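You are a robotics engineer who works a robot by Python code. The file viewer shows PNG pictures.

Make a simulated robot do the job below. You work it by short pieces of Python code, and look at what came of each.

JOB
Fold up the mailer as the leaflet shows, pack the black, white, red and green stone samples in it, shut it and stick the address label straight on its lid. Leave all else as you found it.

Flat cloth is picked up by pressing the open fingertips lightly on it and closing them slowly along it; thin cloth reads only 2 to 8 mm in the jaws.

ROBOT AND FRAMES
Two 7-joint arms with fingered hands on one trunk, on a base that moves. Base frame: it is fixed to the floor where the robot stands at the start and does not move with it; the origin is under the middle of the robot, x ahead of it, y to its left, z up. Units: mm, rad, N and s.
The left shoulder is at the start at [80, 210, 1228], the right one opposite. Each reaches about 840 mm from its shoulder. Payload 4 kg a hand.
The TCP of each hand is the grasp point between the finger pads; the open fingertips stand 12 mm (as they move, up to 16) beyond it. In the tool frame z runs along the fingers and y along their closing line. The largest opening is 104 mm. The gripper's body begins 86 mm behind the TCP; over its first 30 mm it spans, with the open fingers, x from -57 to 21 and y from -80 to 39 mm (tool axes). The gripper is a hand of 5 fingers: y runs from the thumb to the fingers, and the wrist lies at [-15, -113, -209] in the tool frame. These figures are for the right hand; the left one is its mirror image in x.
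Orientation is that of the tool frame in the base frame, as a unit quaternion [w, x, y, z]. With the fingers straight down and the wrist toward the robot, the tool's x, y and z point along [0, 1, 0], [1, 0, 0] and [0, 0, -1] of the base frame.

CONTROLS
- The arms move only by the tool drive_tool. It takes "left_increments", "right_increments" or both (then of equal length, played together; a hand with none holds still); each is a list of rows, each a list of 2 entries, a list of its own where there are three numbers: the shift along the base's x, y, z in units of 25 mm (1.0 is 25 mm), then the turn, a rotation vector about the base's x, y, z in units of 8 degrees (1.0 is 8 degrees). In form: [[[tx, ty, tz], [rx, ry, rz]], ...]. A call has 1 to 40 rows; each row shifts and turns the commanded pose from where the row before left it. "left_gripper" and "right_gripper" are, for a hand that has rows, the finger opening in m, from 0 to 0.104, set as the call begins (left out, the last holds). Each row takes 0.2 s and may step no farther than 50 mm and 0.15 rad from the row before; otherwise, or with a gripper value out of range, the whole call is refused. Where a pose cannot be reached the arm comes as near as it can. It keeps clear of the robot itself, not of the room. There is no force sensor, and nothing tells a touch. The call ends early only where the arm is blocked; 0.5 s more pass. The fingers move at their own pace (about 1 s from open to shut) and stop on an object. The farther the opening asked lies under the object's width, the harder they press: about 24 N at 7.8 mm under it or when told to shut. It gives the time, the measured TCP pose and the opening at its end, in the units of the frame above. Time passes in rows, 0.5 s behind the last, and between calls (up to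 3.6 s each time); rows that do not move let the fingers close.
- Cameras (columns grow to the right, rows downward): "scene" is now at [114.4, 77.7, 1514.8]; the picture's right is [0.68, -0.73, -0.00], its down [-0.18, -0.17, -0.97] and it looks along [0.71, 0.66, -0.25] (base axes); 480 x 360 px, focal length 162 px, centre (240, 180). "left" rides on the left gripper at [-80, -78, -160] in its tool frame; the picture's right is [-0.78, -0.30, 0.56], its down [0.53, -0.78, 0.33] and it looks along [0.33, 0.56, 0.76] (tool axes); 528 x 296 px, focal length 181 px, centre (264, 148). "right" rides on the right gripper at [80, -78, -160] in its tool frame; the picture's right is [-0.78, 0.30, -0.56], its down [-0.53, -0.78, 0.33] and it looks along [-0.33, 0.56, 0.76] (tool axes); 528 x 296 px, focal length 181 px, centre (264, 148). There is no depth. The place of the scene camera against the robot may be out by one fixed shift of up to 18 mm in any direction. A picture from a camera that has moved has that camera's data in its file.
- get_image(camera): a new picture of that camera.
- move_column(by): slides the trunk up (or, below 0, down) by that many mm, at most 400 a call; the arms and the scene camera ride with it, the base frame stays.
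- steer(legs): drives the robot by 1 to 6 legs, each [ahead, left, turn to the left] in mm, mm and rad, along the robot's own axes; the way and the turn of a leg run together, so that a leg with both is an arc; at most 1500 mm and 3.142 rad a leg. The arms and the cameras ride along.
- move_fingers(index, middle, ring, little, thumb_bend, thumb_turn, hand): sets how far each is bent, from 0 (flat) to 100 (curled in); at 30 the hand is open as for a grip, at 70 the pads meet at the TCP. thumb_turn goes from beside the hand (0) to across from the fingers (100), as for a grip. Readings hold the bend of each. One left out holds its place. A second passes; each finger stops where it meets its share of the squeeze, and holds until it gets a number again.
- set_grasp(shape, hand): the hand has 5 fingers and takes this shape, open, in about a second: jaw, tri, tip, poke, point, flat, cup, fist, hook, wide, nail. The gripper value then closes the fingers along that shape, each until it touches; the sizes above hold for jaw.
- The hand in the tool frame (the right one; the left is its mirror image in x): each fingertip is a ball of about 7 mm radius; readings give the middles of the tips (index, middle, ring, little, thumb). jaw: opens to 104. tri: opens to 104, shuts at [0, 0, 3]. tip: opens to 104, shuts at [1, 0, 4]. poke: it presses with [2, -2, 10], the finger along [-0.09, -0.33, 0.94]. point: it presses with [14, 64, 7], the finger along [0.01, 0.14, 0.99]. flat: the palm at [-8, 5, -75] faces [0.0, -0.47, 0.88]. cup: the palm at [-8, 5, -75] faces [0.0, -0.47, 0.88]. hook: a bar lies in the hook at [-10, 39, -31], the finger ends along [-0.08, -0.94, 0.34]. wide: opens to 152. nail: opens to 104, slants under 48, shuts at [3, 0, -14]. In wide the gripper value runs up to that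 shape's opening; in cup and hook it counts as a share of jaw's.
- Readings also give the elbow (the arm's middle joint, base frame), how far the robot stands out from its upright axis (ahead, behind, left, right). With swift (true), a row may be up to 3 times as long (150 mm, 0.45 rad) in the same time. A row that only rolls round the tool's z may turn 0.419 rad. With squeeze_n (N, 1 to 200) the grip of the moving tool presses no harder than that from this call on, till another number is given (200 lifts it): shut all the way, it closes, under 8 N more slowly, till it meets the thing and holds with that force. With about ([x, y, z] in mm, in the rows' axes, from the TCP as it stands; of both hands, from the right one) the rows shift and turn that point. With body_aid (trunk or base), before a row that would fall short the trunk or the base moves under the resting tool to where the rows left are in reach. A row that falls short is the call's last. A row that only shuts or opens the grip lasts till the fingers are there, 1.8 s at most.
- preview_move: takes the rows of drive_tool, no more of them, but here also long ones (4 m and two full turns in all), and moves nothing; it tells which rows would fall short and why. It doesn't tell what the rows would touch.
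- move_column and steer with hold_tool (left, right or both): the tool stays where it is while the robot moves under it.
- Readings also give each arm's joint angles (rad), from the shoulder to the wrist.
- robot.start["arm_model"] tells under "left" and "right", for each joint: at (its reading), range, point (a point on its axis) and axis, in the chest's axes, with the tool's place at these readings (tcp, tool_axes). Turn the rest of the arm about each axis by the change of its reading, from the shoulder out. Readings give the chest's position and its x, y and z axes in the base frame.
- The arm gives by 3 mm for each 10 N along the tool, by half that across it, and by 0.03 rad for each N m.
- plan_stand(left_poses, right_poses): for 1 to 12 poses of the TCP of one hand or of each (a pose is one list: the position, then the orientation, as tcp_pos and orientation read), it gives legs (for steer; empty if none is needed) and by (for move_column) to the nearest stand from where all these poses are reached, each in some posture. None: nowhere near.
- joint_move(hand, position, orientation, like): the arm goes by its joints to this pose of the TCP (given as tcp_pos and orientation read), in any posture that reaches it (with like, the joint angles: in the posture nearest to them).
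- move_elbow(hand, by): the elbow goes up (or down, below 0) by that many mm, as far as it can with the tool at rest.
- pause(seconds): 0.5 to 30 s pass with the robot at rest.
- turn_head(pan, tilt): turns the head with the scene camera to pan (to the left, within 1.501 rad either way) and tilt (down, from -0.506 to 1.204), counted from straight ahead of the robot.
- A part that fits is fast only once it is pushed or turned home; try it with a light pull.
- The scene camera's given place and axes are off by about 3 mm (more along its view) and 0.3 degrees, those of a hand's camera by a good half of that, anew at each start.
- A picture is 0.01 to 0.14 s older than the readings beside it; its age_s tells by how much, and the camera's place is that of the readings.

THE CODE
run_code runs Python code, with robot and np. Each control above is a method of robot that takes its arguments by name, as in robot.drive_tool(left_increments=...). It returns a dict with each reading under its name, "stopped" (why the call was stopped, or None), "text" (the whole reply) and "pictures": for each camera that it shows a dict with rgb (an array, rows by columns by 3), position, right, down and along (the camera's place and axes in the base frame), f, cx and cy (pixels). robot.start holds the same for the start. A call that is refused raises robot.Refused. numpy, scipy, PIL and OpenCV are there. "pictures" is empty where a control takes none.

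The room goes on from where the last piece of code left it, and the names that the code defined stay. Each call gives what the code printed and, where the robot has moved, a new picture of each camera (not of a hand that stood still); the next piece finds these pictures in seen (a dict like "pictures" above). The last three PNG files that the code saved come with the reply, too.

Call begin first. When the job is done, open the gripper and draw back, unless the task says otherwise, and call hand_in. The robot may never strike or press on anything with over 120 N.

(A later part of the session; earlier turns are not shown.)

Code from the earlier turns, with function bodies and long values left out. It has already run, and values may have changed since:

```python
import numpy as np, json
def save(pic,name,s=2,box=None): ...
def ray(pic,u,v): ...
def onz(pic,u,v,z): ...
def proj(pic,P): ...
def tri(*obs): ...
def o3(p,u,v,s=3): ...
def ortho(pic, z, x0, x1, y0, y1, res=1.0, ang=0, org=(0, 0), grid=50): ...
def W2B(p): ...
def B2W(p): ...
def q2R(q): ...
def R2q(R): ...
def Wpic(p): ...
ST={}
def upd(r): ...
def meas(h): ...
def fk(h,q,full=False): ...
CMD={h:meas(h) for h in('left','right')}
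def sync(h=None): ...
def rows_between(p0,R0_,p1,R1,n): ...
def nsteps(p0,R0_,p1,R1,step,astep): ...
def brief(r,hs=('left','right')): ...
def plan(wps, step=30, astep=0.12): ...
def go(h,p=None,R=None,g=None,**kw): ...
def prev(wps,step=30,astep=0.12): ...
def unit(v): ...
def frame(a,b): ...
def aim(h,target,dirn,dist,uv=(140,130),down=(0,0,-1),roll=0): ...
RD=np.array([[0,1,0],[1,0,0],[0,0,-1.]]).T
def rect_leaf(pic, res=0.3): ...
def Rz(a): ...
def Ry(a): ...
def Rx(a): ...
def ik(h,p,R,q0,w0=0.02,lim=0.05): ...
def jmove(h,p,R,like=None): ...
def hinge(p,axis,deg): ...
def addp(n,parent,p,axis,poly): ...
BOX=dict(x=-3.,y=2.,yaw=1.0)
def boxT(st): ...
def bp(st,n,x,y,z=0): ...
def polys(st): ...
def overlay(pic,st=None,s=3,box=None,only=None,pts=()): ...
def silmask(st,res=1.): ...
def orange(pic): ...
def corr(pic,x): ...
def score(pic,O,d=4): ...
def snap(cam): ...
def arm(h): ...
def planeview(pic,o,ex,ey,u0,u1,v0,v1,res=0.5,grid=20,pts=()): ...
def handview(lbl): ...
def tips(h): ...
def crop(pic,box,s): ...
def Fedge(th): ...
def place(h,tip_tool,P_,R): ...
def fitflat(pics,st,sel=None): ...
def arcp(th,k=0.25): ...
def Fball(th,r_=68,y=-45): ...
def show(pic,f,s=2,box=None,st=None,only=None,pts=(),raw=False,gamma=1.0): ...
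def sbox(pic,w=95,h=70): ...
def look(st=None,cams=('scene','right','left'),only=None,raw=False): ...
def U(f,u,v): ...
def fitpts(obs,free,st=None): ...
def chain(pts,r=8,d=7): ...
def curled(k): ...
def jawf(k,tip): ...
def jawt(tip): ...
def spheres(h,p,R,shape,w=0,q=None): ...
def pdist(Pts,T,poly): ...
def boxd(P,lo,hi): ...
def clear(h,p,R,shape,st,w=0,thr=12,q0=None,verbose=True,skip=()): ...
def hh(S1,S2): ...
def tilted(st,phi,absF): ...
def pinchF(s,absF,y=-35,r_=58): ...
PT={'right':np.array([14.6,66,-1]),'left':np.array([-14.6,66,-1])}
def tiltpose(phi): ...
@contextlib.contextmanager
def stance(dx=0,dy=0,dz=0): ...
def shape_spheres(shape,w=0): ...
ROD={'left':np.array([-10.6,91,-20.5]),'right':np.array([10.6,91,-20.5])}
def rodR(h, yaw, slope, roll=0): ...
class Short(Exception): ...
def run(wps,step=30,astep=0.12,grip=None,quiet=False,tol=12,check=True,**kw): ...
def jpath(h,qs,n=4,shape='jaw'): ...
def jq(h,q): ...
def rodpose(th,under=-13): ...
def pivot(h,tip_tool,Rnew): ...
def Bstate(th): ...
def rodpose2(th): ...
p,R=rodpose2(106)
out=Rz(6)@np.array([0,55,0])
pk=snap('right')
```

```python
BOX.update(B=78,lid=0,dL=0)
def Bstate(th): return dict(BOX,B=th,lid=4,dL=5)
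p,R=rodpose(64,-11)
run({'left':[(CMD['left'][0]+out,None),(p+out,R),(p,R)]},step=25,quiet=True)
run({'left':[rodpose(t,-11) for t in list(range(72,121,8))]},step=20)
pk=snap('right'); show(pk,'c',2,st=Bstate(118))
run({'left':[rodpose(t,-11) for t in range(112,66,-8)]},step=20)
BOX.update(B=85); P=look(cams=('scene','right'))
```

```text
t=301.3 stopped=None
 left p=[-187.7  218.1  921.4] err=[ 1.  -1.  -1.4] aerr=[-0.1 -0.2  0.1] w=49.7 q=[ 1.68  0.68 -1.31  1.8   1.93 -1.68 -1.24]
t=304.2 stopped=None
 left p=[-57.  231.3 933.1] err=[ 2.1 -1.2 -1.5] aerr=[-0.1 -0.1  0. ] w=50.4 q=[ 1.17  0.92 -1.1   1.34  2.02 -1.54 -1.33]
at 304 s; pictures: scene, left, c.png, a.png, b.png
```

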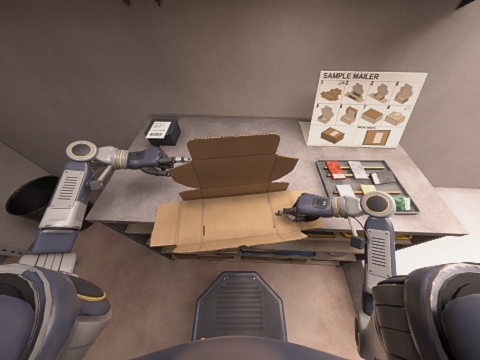

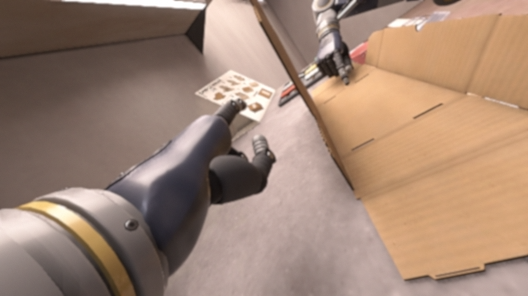

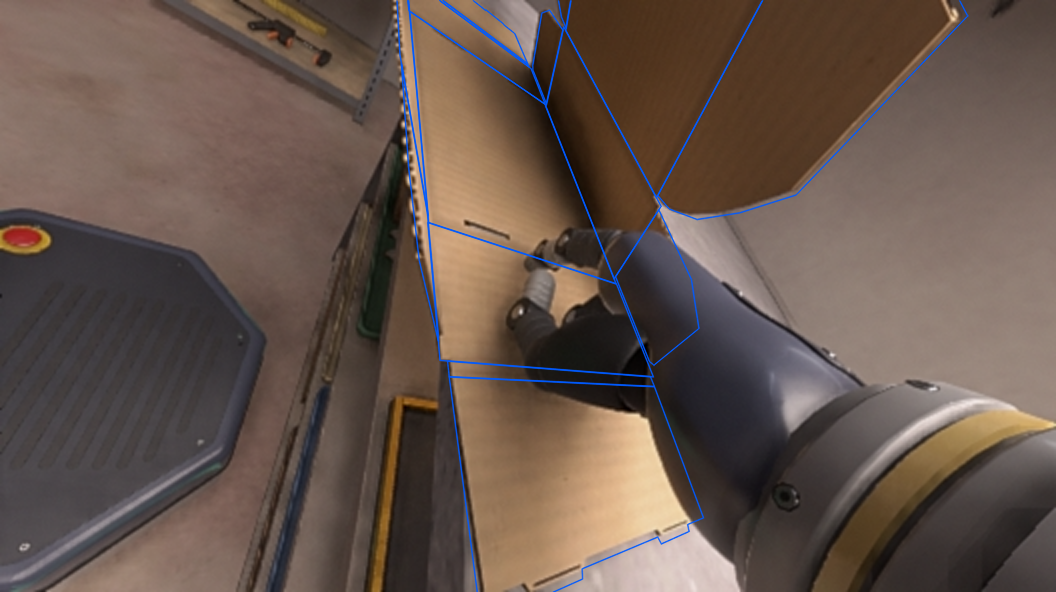

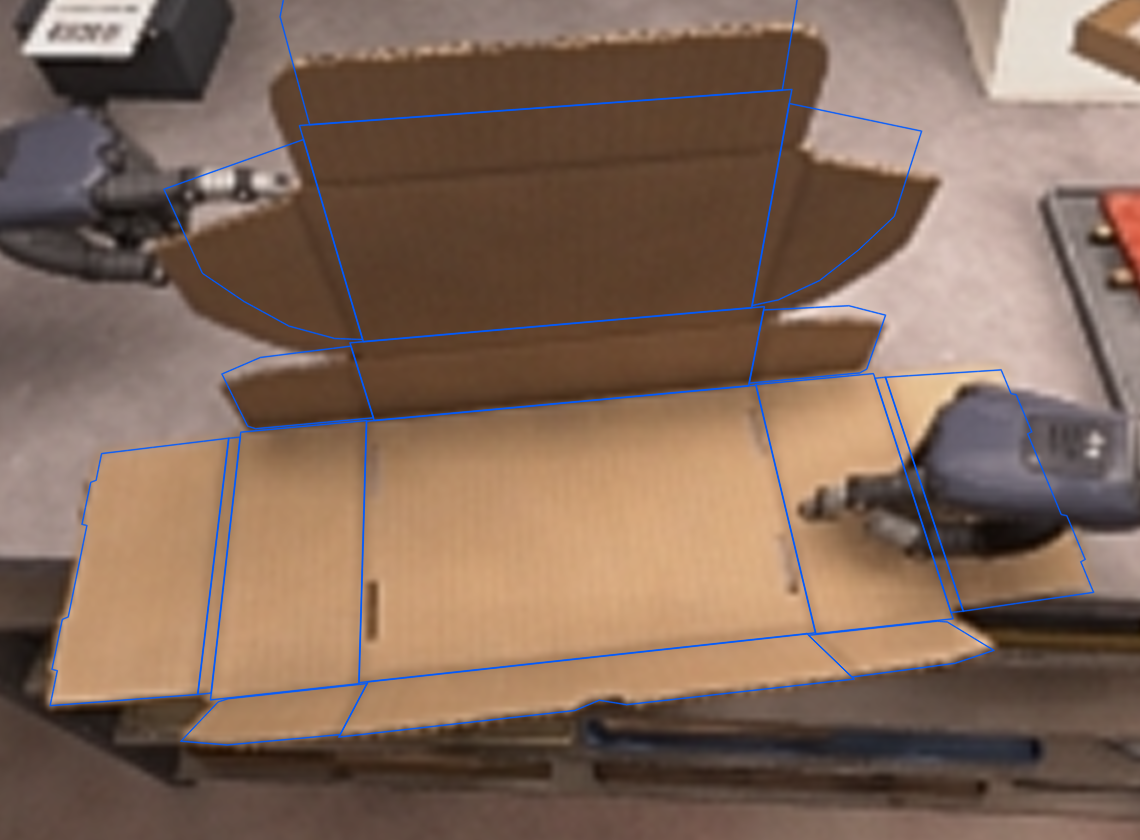

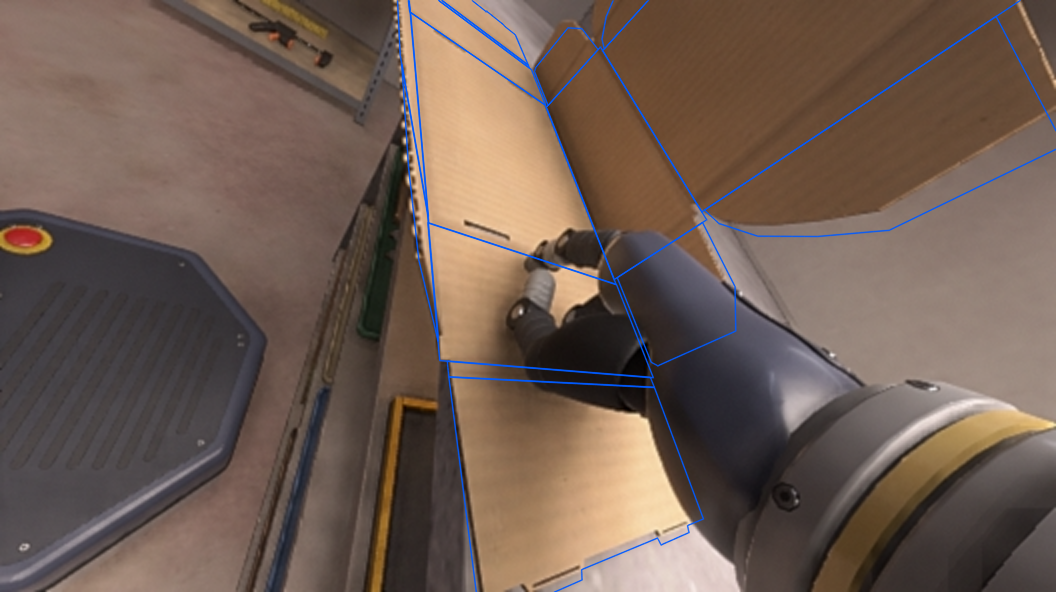

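```python
def Bstate(th): return dict(BOX,B=th,lid=0,dL=-1)
p,R=rodpose2(104)
run({'left':[(CMD['left'][0]+out,None),(p+out,R),(p,R)]},step=25,quiet=True)
run({'left':[rodpose2(t) for t in(98,94,91,88,87)]},step=6)
run({'left':[rodpose2(100),(rodpose2(100)[0]+out*1.5,None)]},step=20,quiet=True)
BOX.update(B=88); P=look()
```

```text
t=309.0 stopped=None
 left p=[-98.5 232.8 951.1] err=[ 2.8  0.  -1.9] aerr=[-0.1  0.1 -0.2] w=50.4 q=[ 1.22  0.95 -1.12  1.4   2.09 -1.68 -1.33]
at 311 s; pictures: scene, right, left, a.png, b.png, c.png
```

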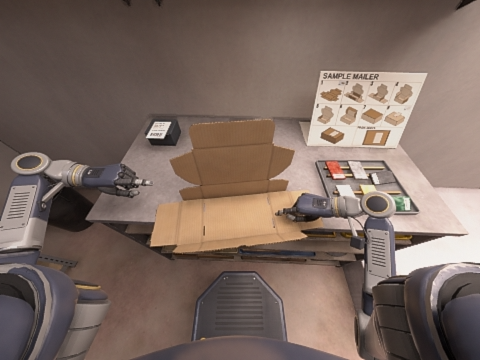

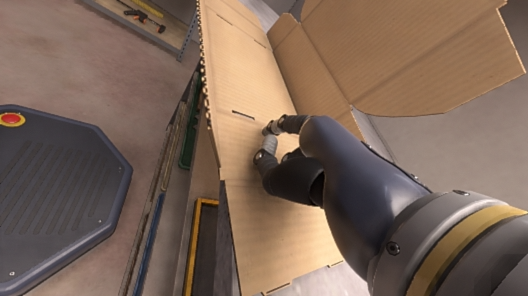

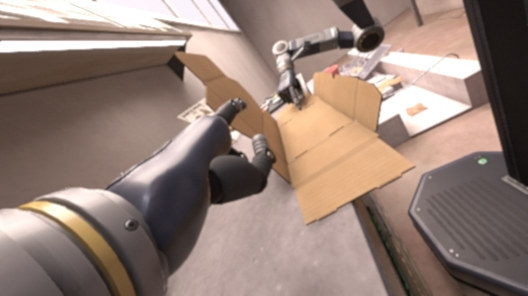

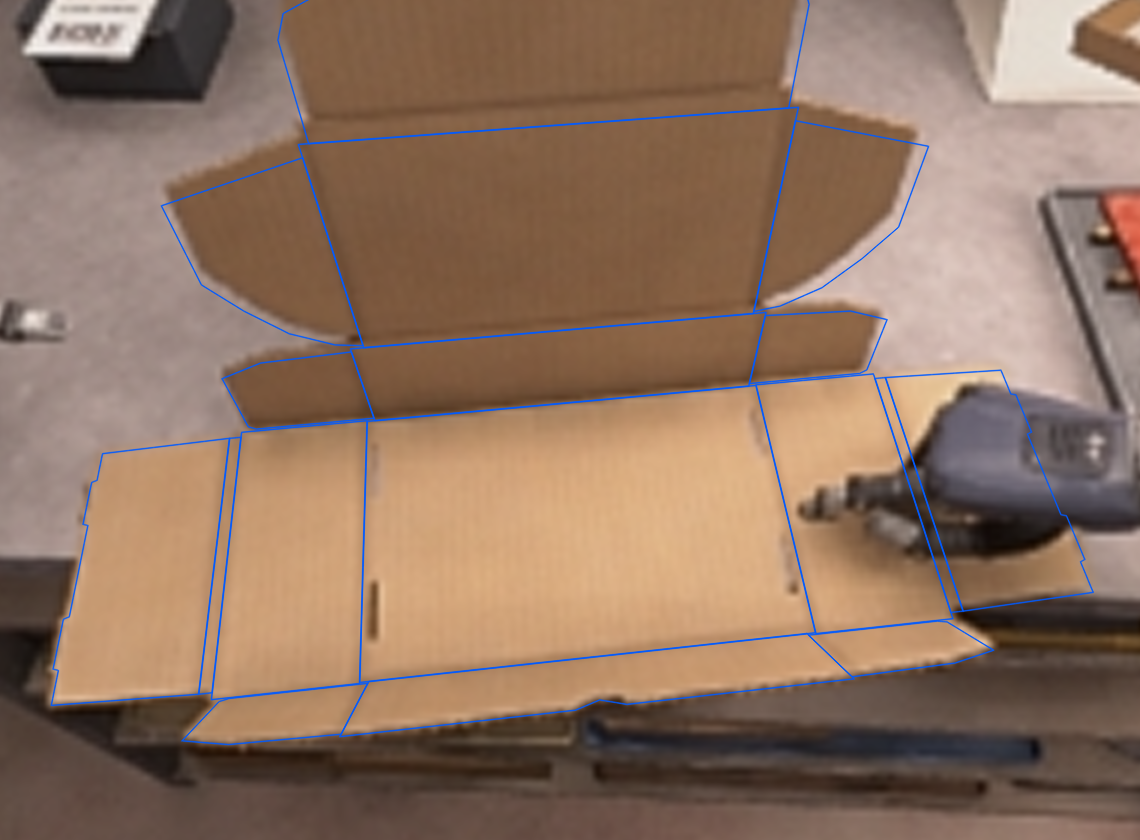

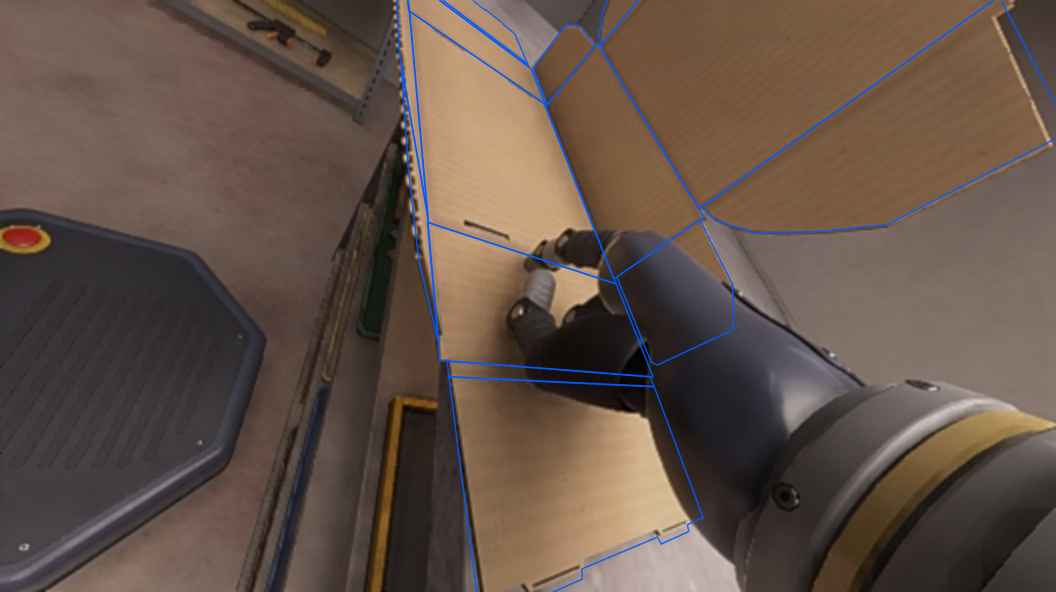

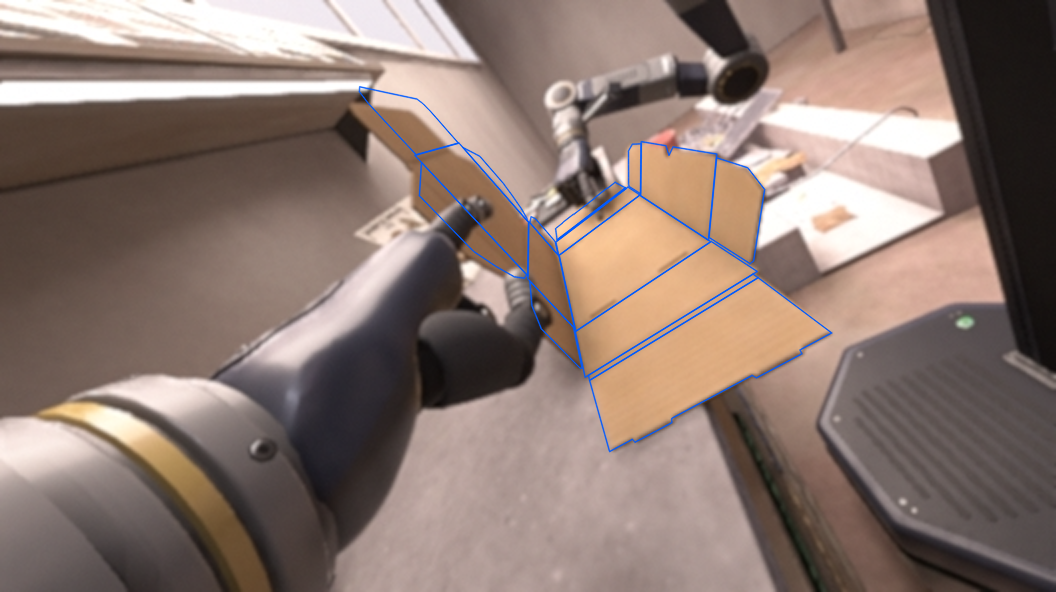

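```python
BOX.update(B=86)
p,R=CMD['right']
run({'right':[(p+[0,0,30],None),(p+[10,-110,90],Rz(80)@Ry(-10)@RD)],'left':[(None,None),([-150,330,960],Rz(-80)@Ry(-20)@RD)]},tol=15)
upd(robot.move_column(by=80)); r=upd(robot.steer(legs=[[-85,0,0]])); sync(); print(r['stopped'],B2W(ST['chest position']),r['robot x, y, heading'])
upd(robot.set_grasp(shape='point',hand='left')); PT['left']=np.array(ST['left_fingertips'][0]); print(PT)
P=look()
```

```text
t=313.3 stopped=None
 right p=[-172.5 -305.7  920.6] err=[-0.8  0.6  0.2] aerr=[-0.1 -0.2 -0.3] w=0.0 q=[ 1.52  0.91 -1.13  1.72  1.76 -1.81 -1.2 ]
 left p=[-148.5  329.3  959.7] err=[ 1.5 -0.7 -0.3] aerr=[-0.1 -0.1  0.2] w=50.4 q=[ 1.51  1.09 -1.17  1.52  2.06 -1.74 -1.3 ]
None [-606.291    2.243 1238.5  ] [286.5, -139.1, 0.265]
{'right': array([14.4, 62.9,  0.3]), 'left': array([-13.3,  62.7,  -0.5])}
at 317 s; pictures: scene, right, left, a.png, b.png, c.png
```

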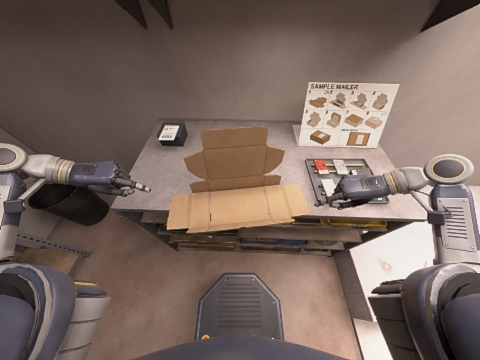

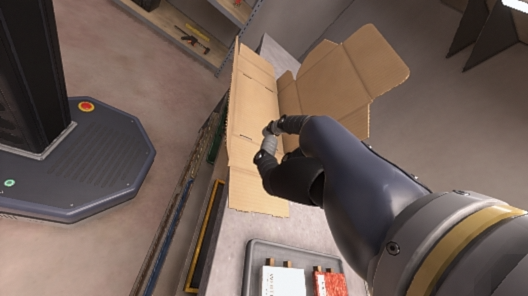

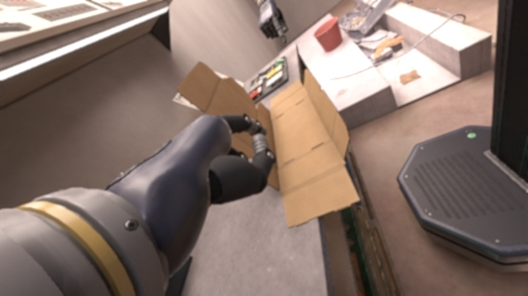

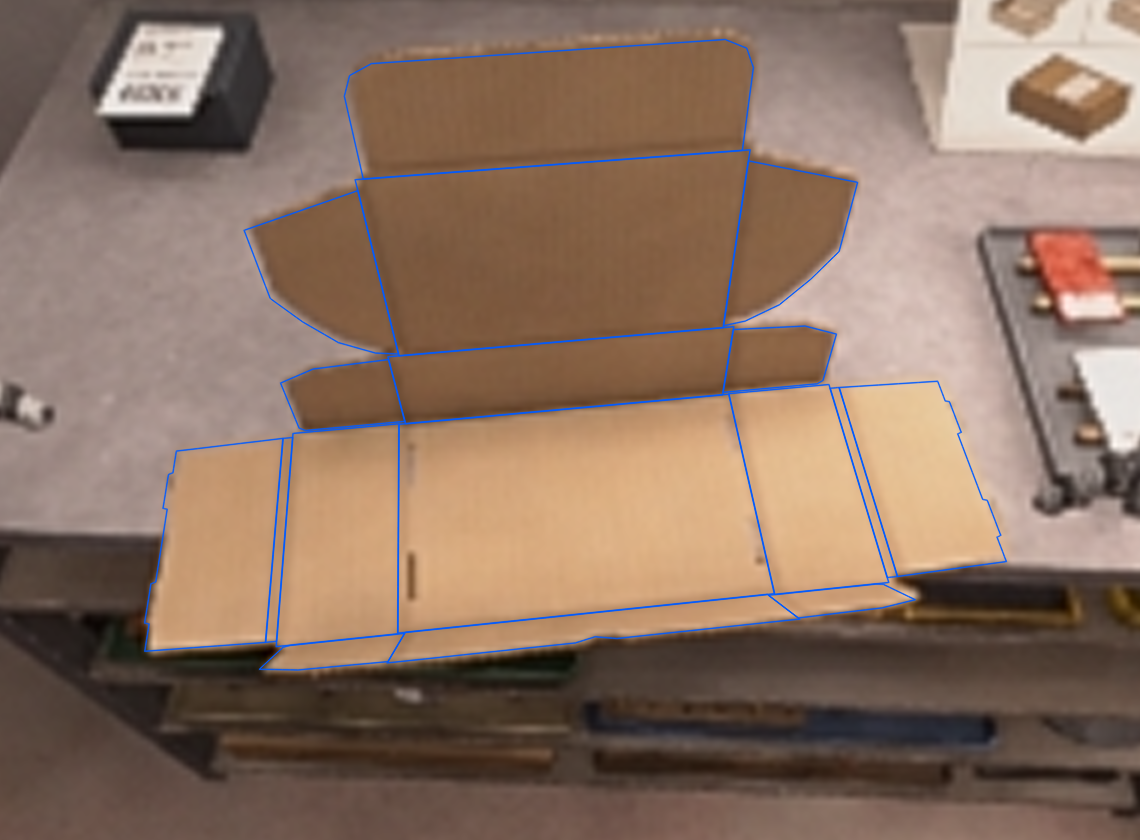

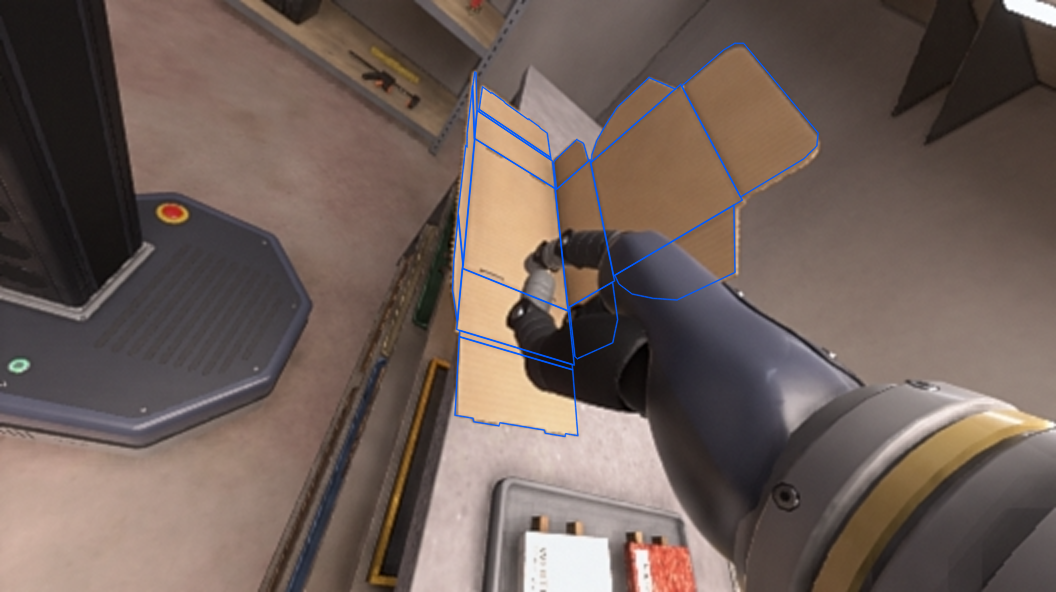

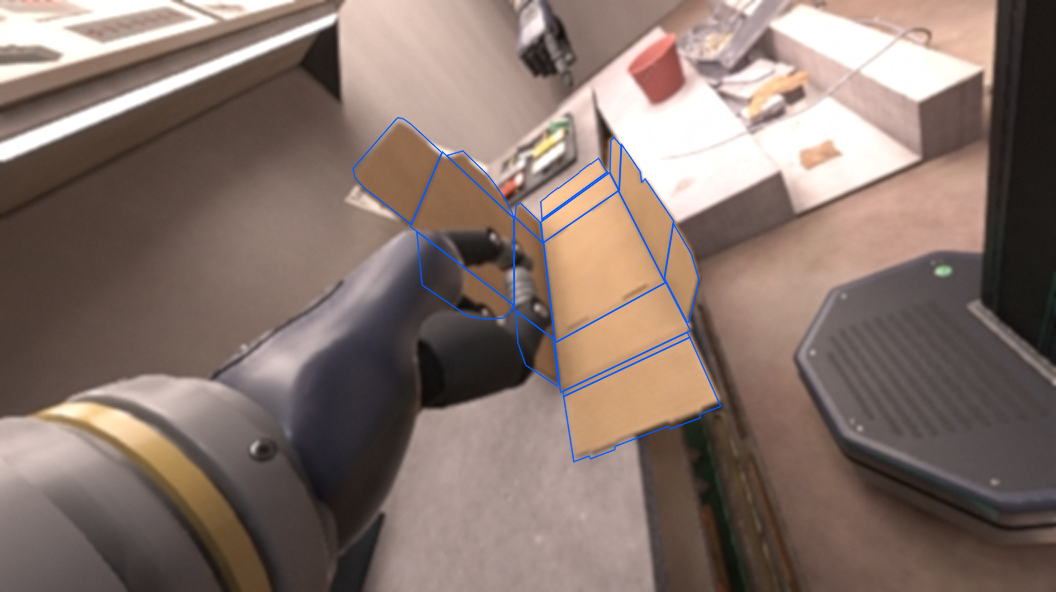

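```python
def tipgo(h,P_,R,tt=None): return (place(h,PT[h] if tt is None else tt,P_,R),R)
RH=Rz(88)@Ry(-10)@RD; RLp=Rz(-70)@RD
hp=bp(BOX,'base',0,-136,0)
NEW=dict(BOX,yaw=-2.7); d=hp-bp(NEW,'base',0,-136,0); NEW['x']+=d[0]; NEW['y']+=d[1]; print(NEW)
a0=bp(BOX,'iL',-75-22,250,-3); a1=bp(NEW,'iL',-75-7.5,250,-3)
clear('right',*tipgo('right',hp,RH),'point',BOX); clear('right',*tipgo('right',hp,RH),'point',NEW); clear('left',*tipgo('left',a0,RLp),'point',BOX);clear('left',*tipgo('left',a1,RLp),'point',NEW)
run({'right':[tipgo('right',hp+[0,-20,90],RH),tipgo('right',hp+[0,0,20],RH)],'left':[tipgo('left',a0+[0,10,80],RLp),tipgo('left',a0,RLp)]},step=25)
go('right',*tipgo('right',hp+[0,0,3],RH),step=5)
go('left',*tipgo('left',a1,RLp),step=6)
BOX.update(NEW); P=look()
```

```text
{'x': np.float64(-154.61373770042303), 'y': np.float64(5.769439866892225), 'yaw': -2.7, 'F': 58, 'B': 86, 'lid': 0, 'dL': 0}
right [-149. -193.  840.] q [ 1.01  0.78 -1.28  1.26  1.56 -1.42 -1.47]  base 1@[15, 66, -1] | sR -5@[15, 66, -1] | table -3@[15, 66, -1]
right [-149. -193.  840.] q [ 1.01  0.78 -1.28  1.26  1.56 -1.42 -1.47]  base 1@[15, 66, -1] | sR -5@[15, 66, -1] | table -3@[15, 66, -1]
left [-306.  307.  848.] q [ 1.82  0.29 -1.2   1.78  0.96 -1.96 -1.52] IKERR 3 2 
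left [-234.  323.  848.] q [ 1.63  0.88 -1.59  1.58  1.5  -1.38 -1.32]  iL -1@[-15, 66, -1]
t=320.9 stopped=None
 right p=[-150.4 -191.9  861.6] err=[-1.6  0.6  1.2] aerr=[-0.1  0.  -0. ] w=0.0 q=[ 1.02  0.8  -1.27  1.32  1.56 -1.46 -1.42]
 left p=[-305.2  309.2  848. ] err=[0.9 1.8 0.5] aerr=[ 0.  -0.2 -0.1] w=0.0 q=[ 1.86  0.23 -1.18  1.82  0.92 -1.98 -1.58]
t=322.2 stopped=None
 right p=[-150.2 -192.3  846.9] err=[-1.4  0.2  3.5] aerr=[ 0.4 -0.1 -0. ] w=0.0 q=[ 1.01  0.78 -1.27  1.27  1.56 -1.44 -1.46]
t=325.4 stopped=None
 left p=[-235.   322.   846.2] err=[-0.8 -0.8 -1.3] aerr=[ 0.  -0.2 -0.4] w=96.0 q=[ 1.48  0.48 -1.06  1.59  1.09 -1.77 -1.44]
at 325 s; pictures: scene, right, left, a.png, b.png, c.png
```

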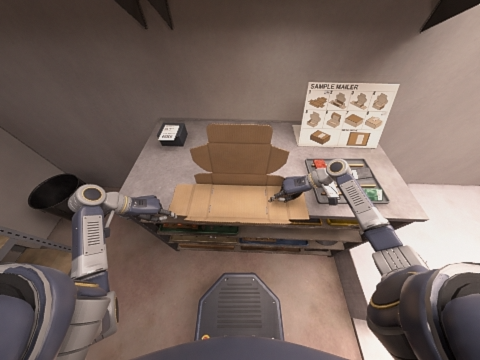

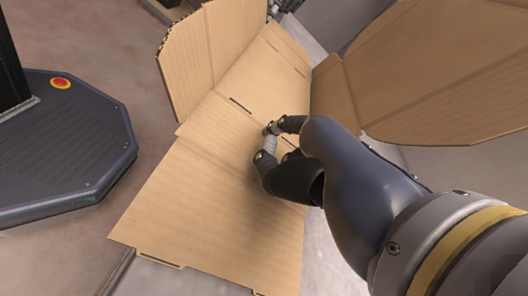

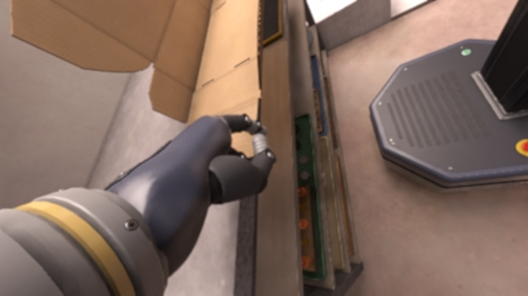

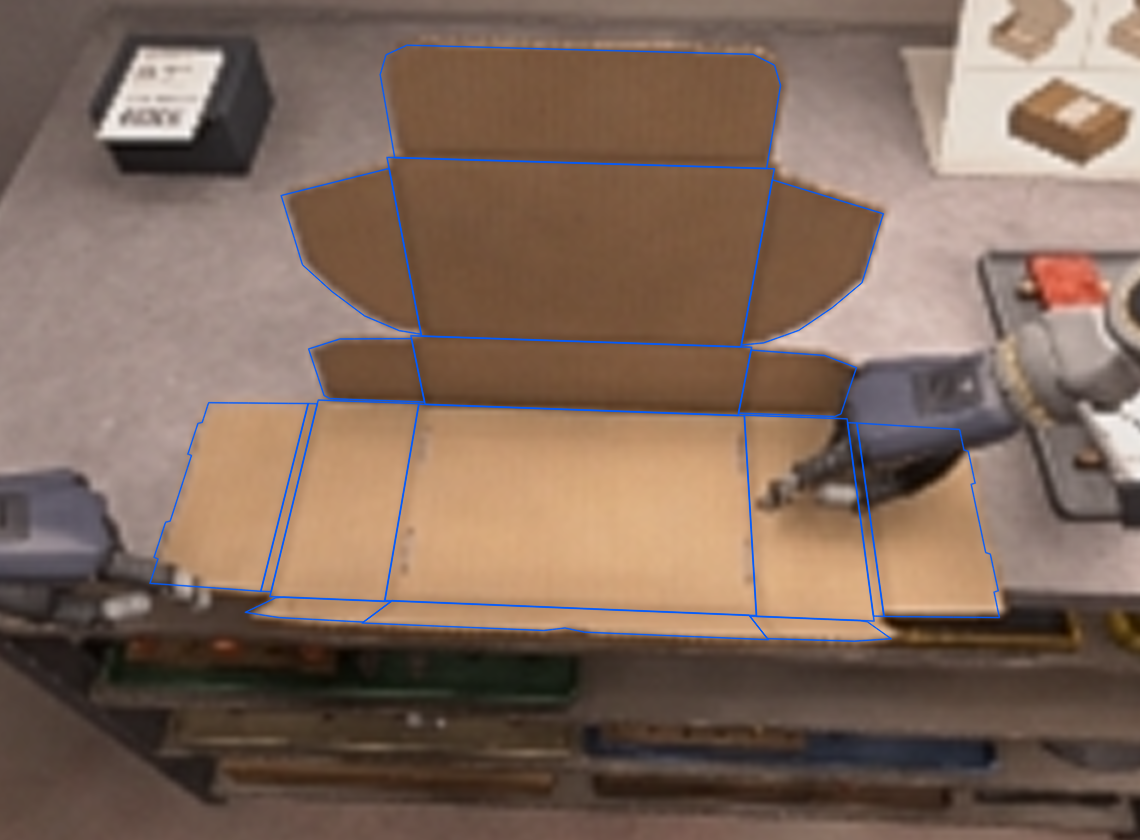

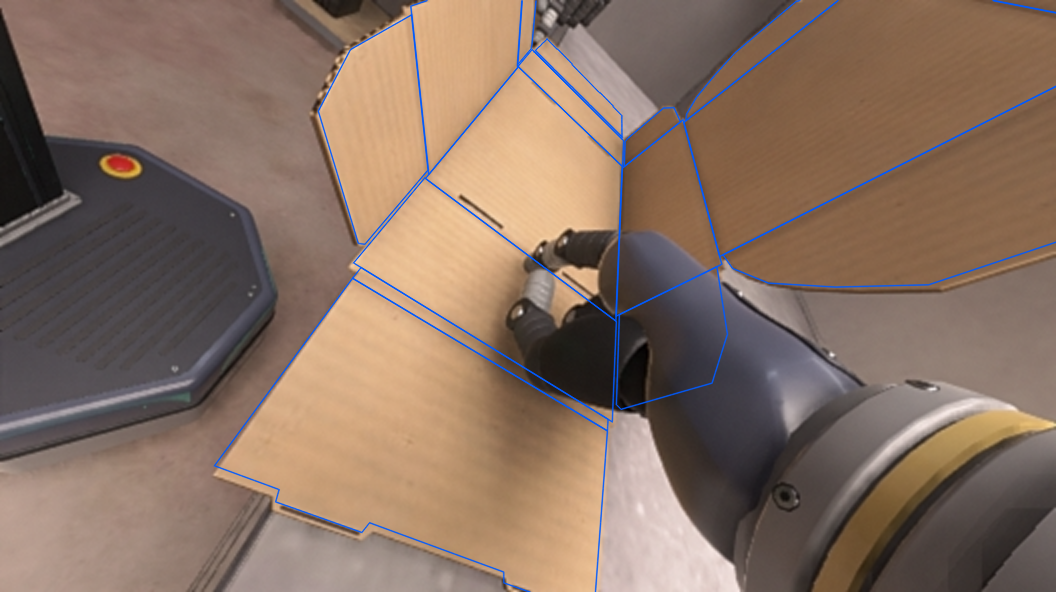

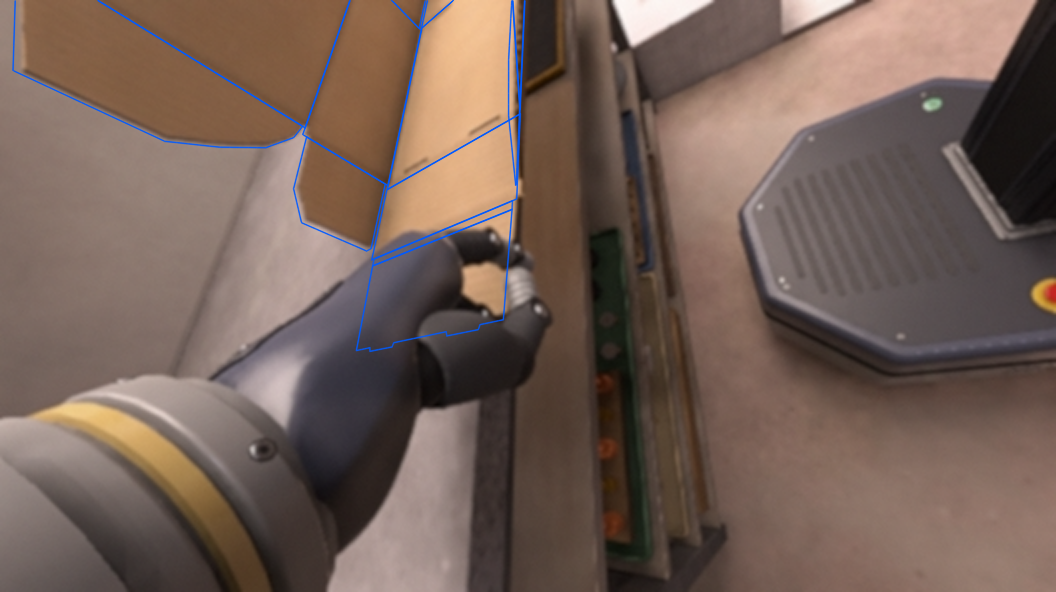

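```python
BOX.update(x=-155.3,y=4.2,yaw=-2.4)
RLp=Rz(-80)@RD
def Fp(th,y=-32): return tipgo('left',bp(dict(BOX,F=th),'F',-79.5-66,y,-9.5),RLp)
q=ST['left_joint angles']
for th in(42,90,130): S1,q=clear('left',*Fp(th),'point',dict(BOX,F=max(th,58)),q0=q); 
S2,_=clear('right',*meas('right'),'point',dict(BOX,F=130)); print(hh(S1,S2))
p,R=CMD['left']
run({'left':[(p+[-15,0,0],None),(p+[-15,0,110],None),(Fp(42)[0]+[0,0,60],RLp),Fp(42)]},step=25)
go('right',*tipgo('right',hp+[0,0,-9],RH),step=5,tol=20)
run({'left':[Fp(t) for t in range(50,131,5)]},step=10)
pk=snap('right'); show(pk,'c',2,st=dict(BOX,F=130))
run({'left':[Fp(t) for t in range(120,70,-10)]},step=15)
BOX['F']=91; P=look(cams=('scene','right'))
```

```text
left [-289.   42.  888.] q [ 1.15  0.07 -1.42  2.05  0.65 -1.7  -0.91]  F -6@[9, 22, -33]
left [-243.   40.  916.] q [ 0.76  0.44 -1.16  1.94  0.91 -1.59 -0.67]  F -1@[-14, 68, -15]
left [-199.   38.  907.] q [ 0.65  0.56 -1.09  1.77  0.98 -1.5  -0.7 ]  F 1@[-15, 66, -1]
right [-149. -192.  847.] q [ 1.01  0.78 -1.27  1.27  1.56 -1.44 -1.46]  base 4@[15, 66, -1] | sR 2@[15, 66, -1] | table 5@[15, 66, -1]
96
t=330.9 stopped=None
 left p=[-288.4   42.8  887.8] err=[0.8 0.9 0.2] aerr=[ 0.1  0.1 -0.1] w=0.0 q=[ 1.17  0.47 -1.68  2.05  0.89 -1.43 -0.62]
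t=332.0 stopped=None
 right p=[-148.1 -193.4  840.8] err=[ 0.7 -0.8  9.4] aerr=[ 2.3  0.  -0.1] w=0.0 q=[ 1.01  0.77 -1.25  1.23  1.58 -1.45 -1.51]
t=335.8 stopped=None
 left p=[-200.7   39.1  908.2] err=[-1.9  1.   1. ] aerr=[-0.1  0.1 -0.9] w=96.2 q=[ 0.72  0.69 -1.26  1.76  1.1  -1.4  -0.64]
t=337.4 stopped=None
 left p=[-254.7   41.4  916.2] err=[-0.1  0.9  2.4] aerr=[ 0.1 -0.  -0.2] w=0.2 q=[ 0.9   0.58 -1.4   1.98  1.   -1.46 -0.57]
at 337 s; pictures: scene, right, left, c.png, a.png, b.png
```

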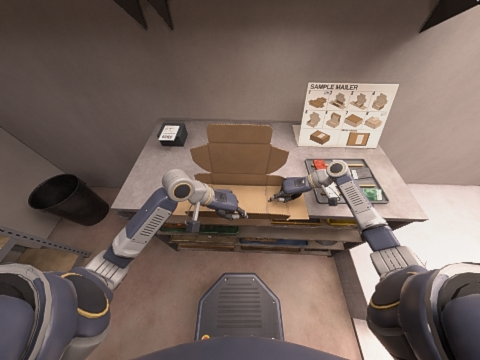

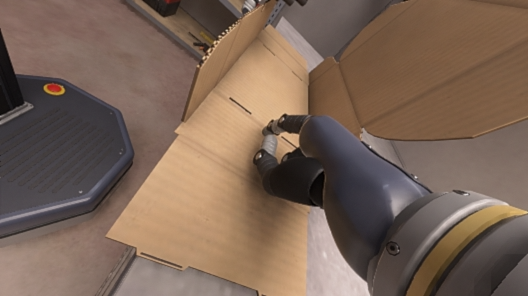

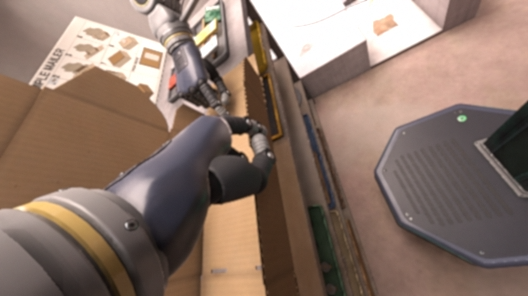

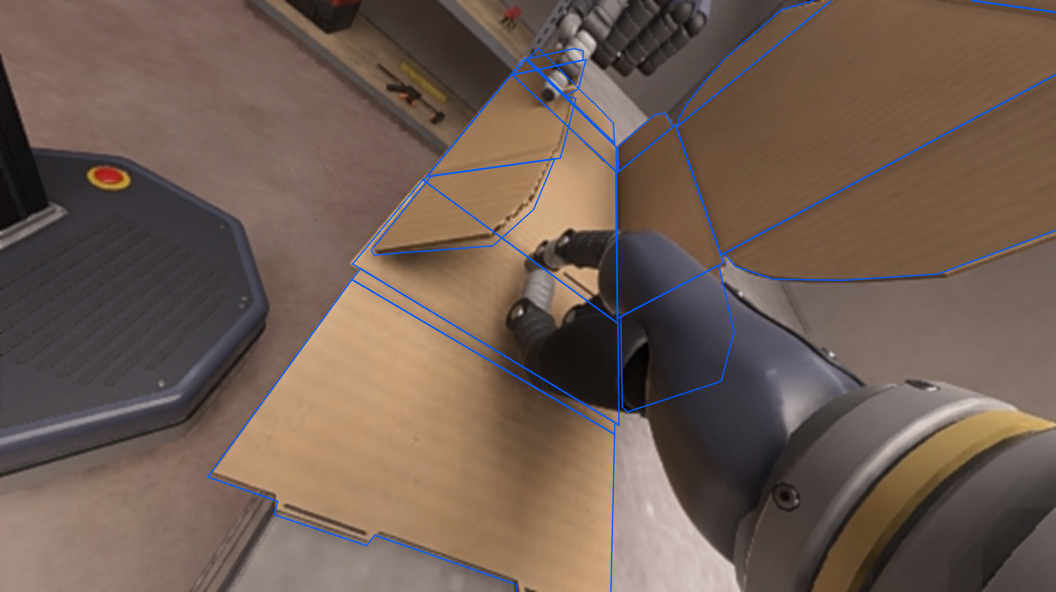

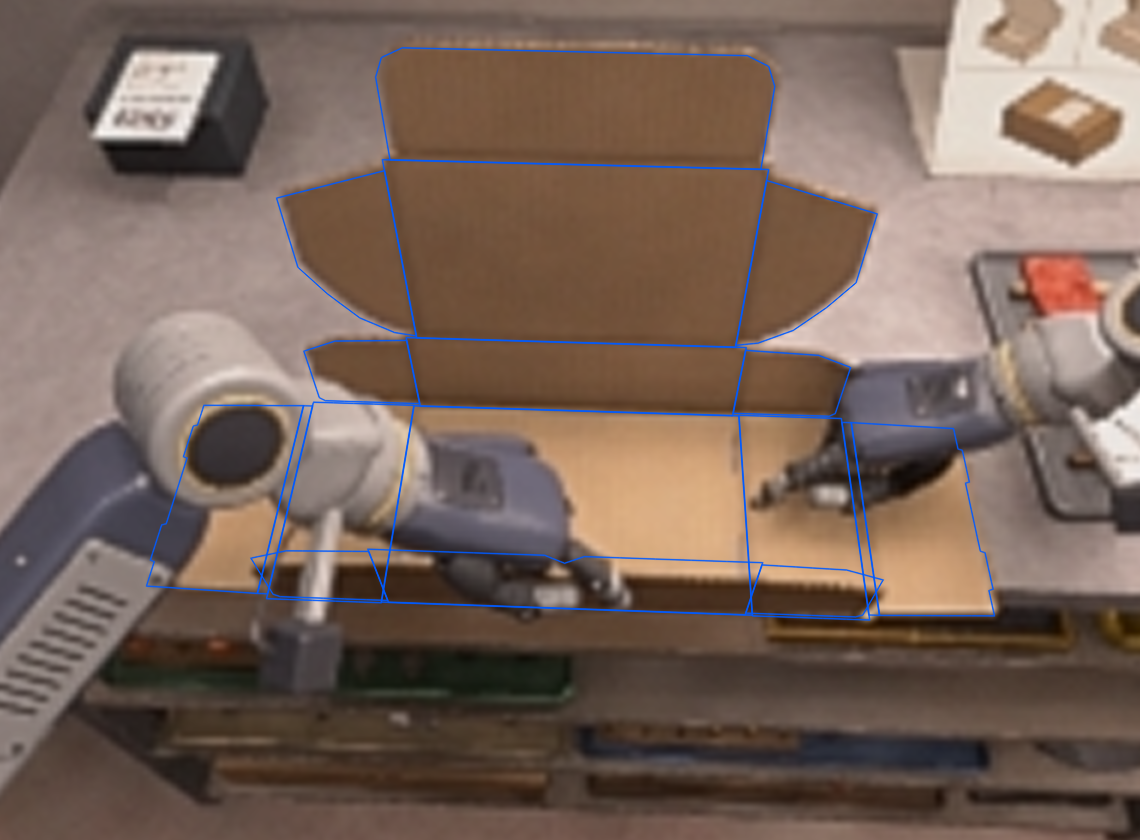

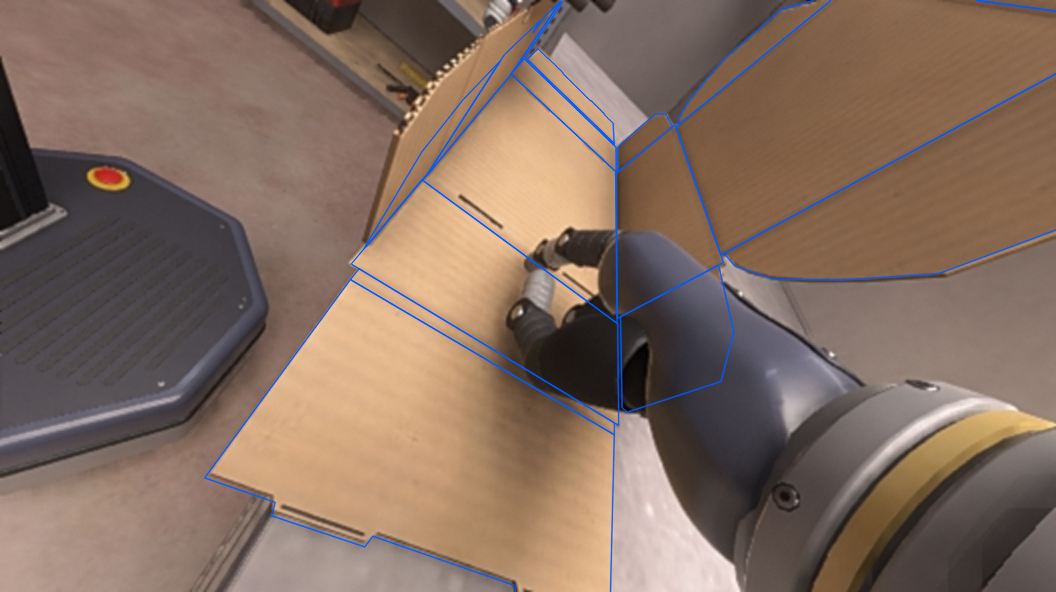

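```python
run({'left':[Fp(t) for t in (70,55)]},step=15)
BOX['F']=80; P=look(cams=('scene','right'))
```

```text
t=338.5 stopped=None
 left p=[-279.9   41.8  899.3] err=[-0.4  0.3  0.2] aerr=[ 0.1 -0.  -0.2] w=0.2 q=[ 1.06  0.48 -1.56  2.04  0.91 -1.46 -0.61]
at 338 s; pictures: scene, left, a.png, b.png
```

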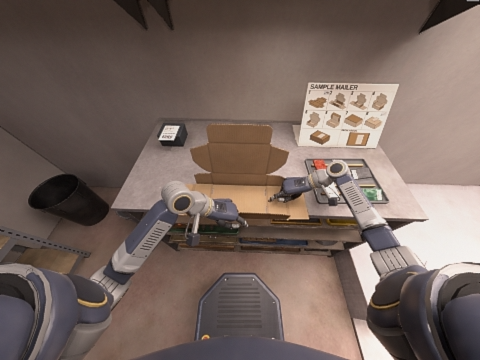

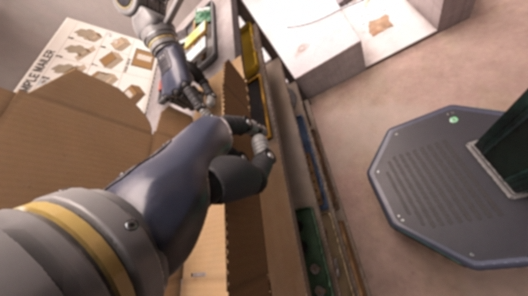

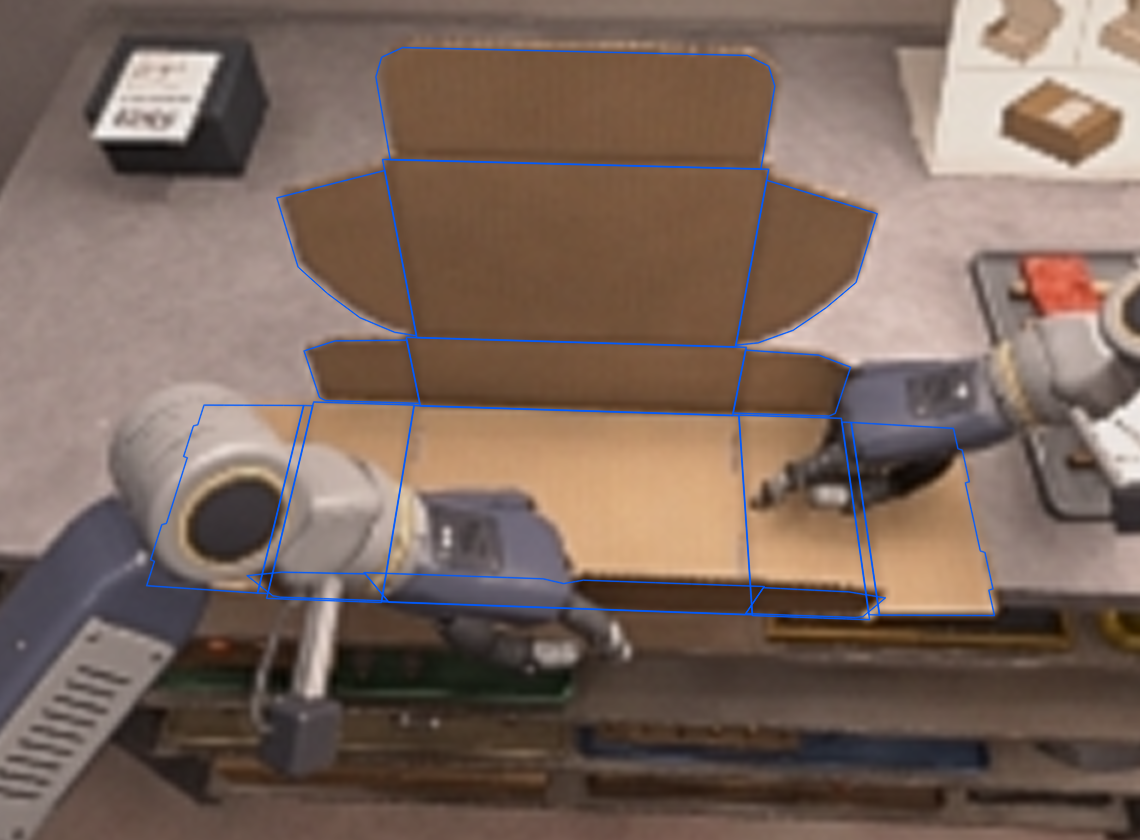

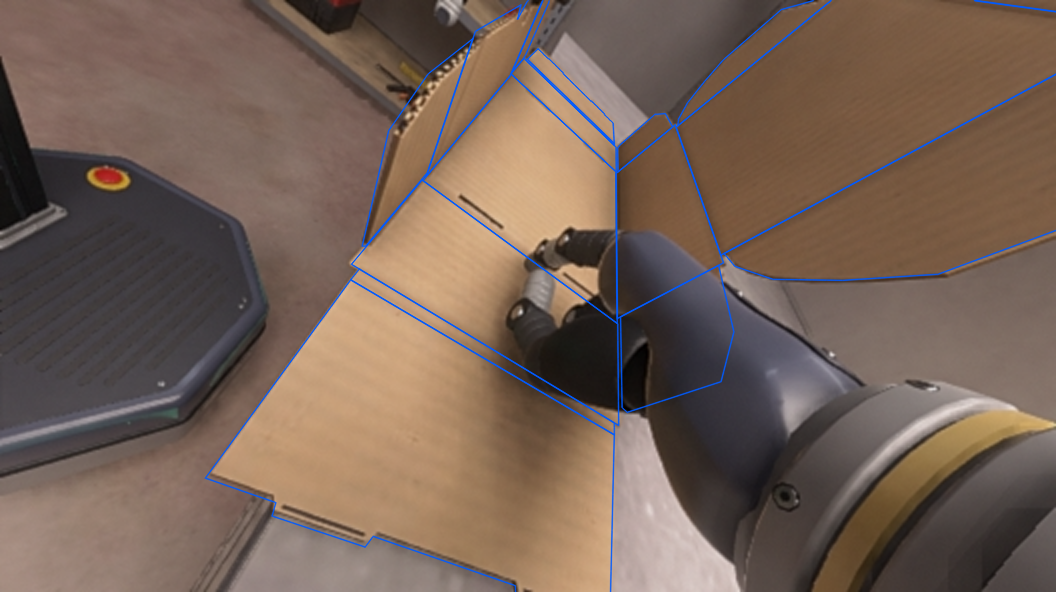

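```python
for th in(138,146): clear('right',*meas('right'),'point',dict(BOX,F=th),thr=15); clear('left',*Fp(th),'point',dict(BOX,F=th))
run({'left':[Fp(t) for t in list(range(70,146,7))+[146]]},step=12)
pk=snap('right'); show(pk,'c',2,st=dict(BOX,F=146))
run({'left':[Fp(t) for t in range(136,70,-10)]},step=15)
BOX['F']=91; P=look(cams=('scene','right'))
```

```text
right [-148. -190.  843.] q [ 0.99  0.77 -1.25  1.21  1.59 -1.44 -1.51]  base 2@[15, 66, -1] | eBR 14@[-45, 30, -84] | eFR 12@[22, 27, -45] | sR 1@[15, 66, -1] | table 3@[15, 66, -1]
left [-191.   38.  902.] q [ 0.72  0.72 -1.29  1.72  1.11 -1.35 -0.64]  F 1@[-15, 66, -1]
right [-148. -190.  843.] q [ 0.99  0.77 -1.25  1.21  1.59 -1.44 -1.51]  base 2@[15, 66, -1] | eBR 14@[-45, 30, -84] | eFR 3@[22, 32, -40] | sR 1@[15, 66, -1] | table 3@[15, 66, -1]
left [-184.   38.  895.] q [ 0.7   0.72 -1.28  1.68  1.12 -1.33 -0.67]  F 1@[-15, 66, -1]
t=341.6 stopped=None
 left p=[-187.9   38.5  899.7] err=[-3.4  1.   4.4] aerr=[-0.8  0.2 -1.2] w=0.2 q=[ 0.7   0.69 -1.24  1.69  1.11 -1.37 -0.7 ]
t=343.6 stopped=None
 left p=[-258.9   41.3  912.7] err=[0.1 0.6 0.5] aerr=[ 0.1 -0.  -0.1] w=0.2 q=[ 0.91  0.54 -1.4   1.99  0.97 -1.48 -0.58]
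at 344 s; pictures: scene, left, c.png, a.png, b.png
```

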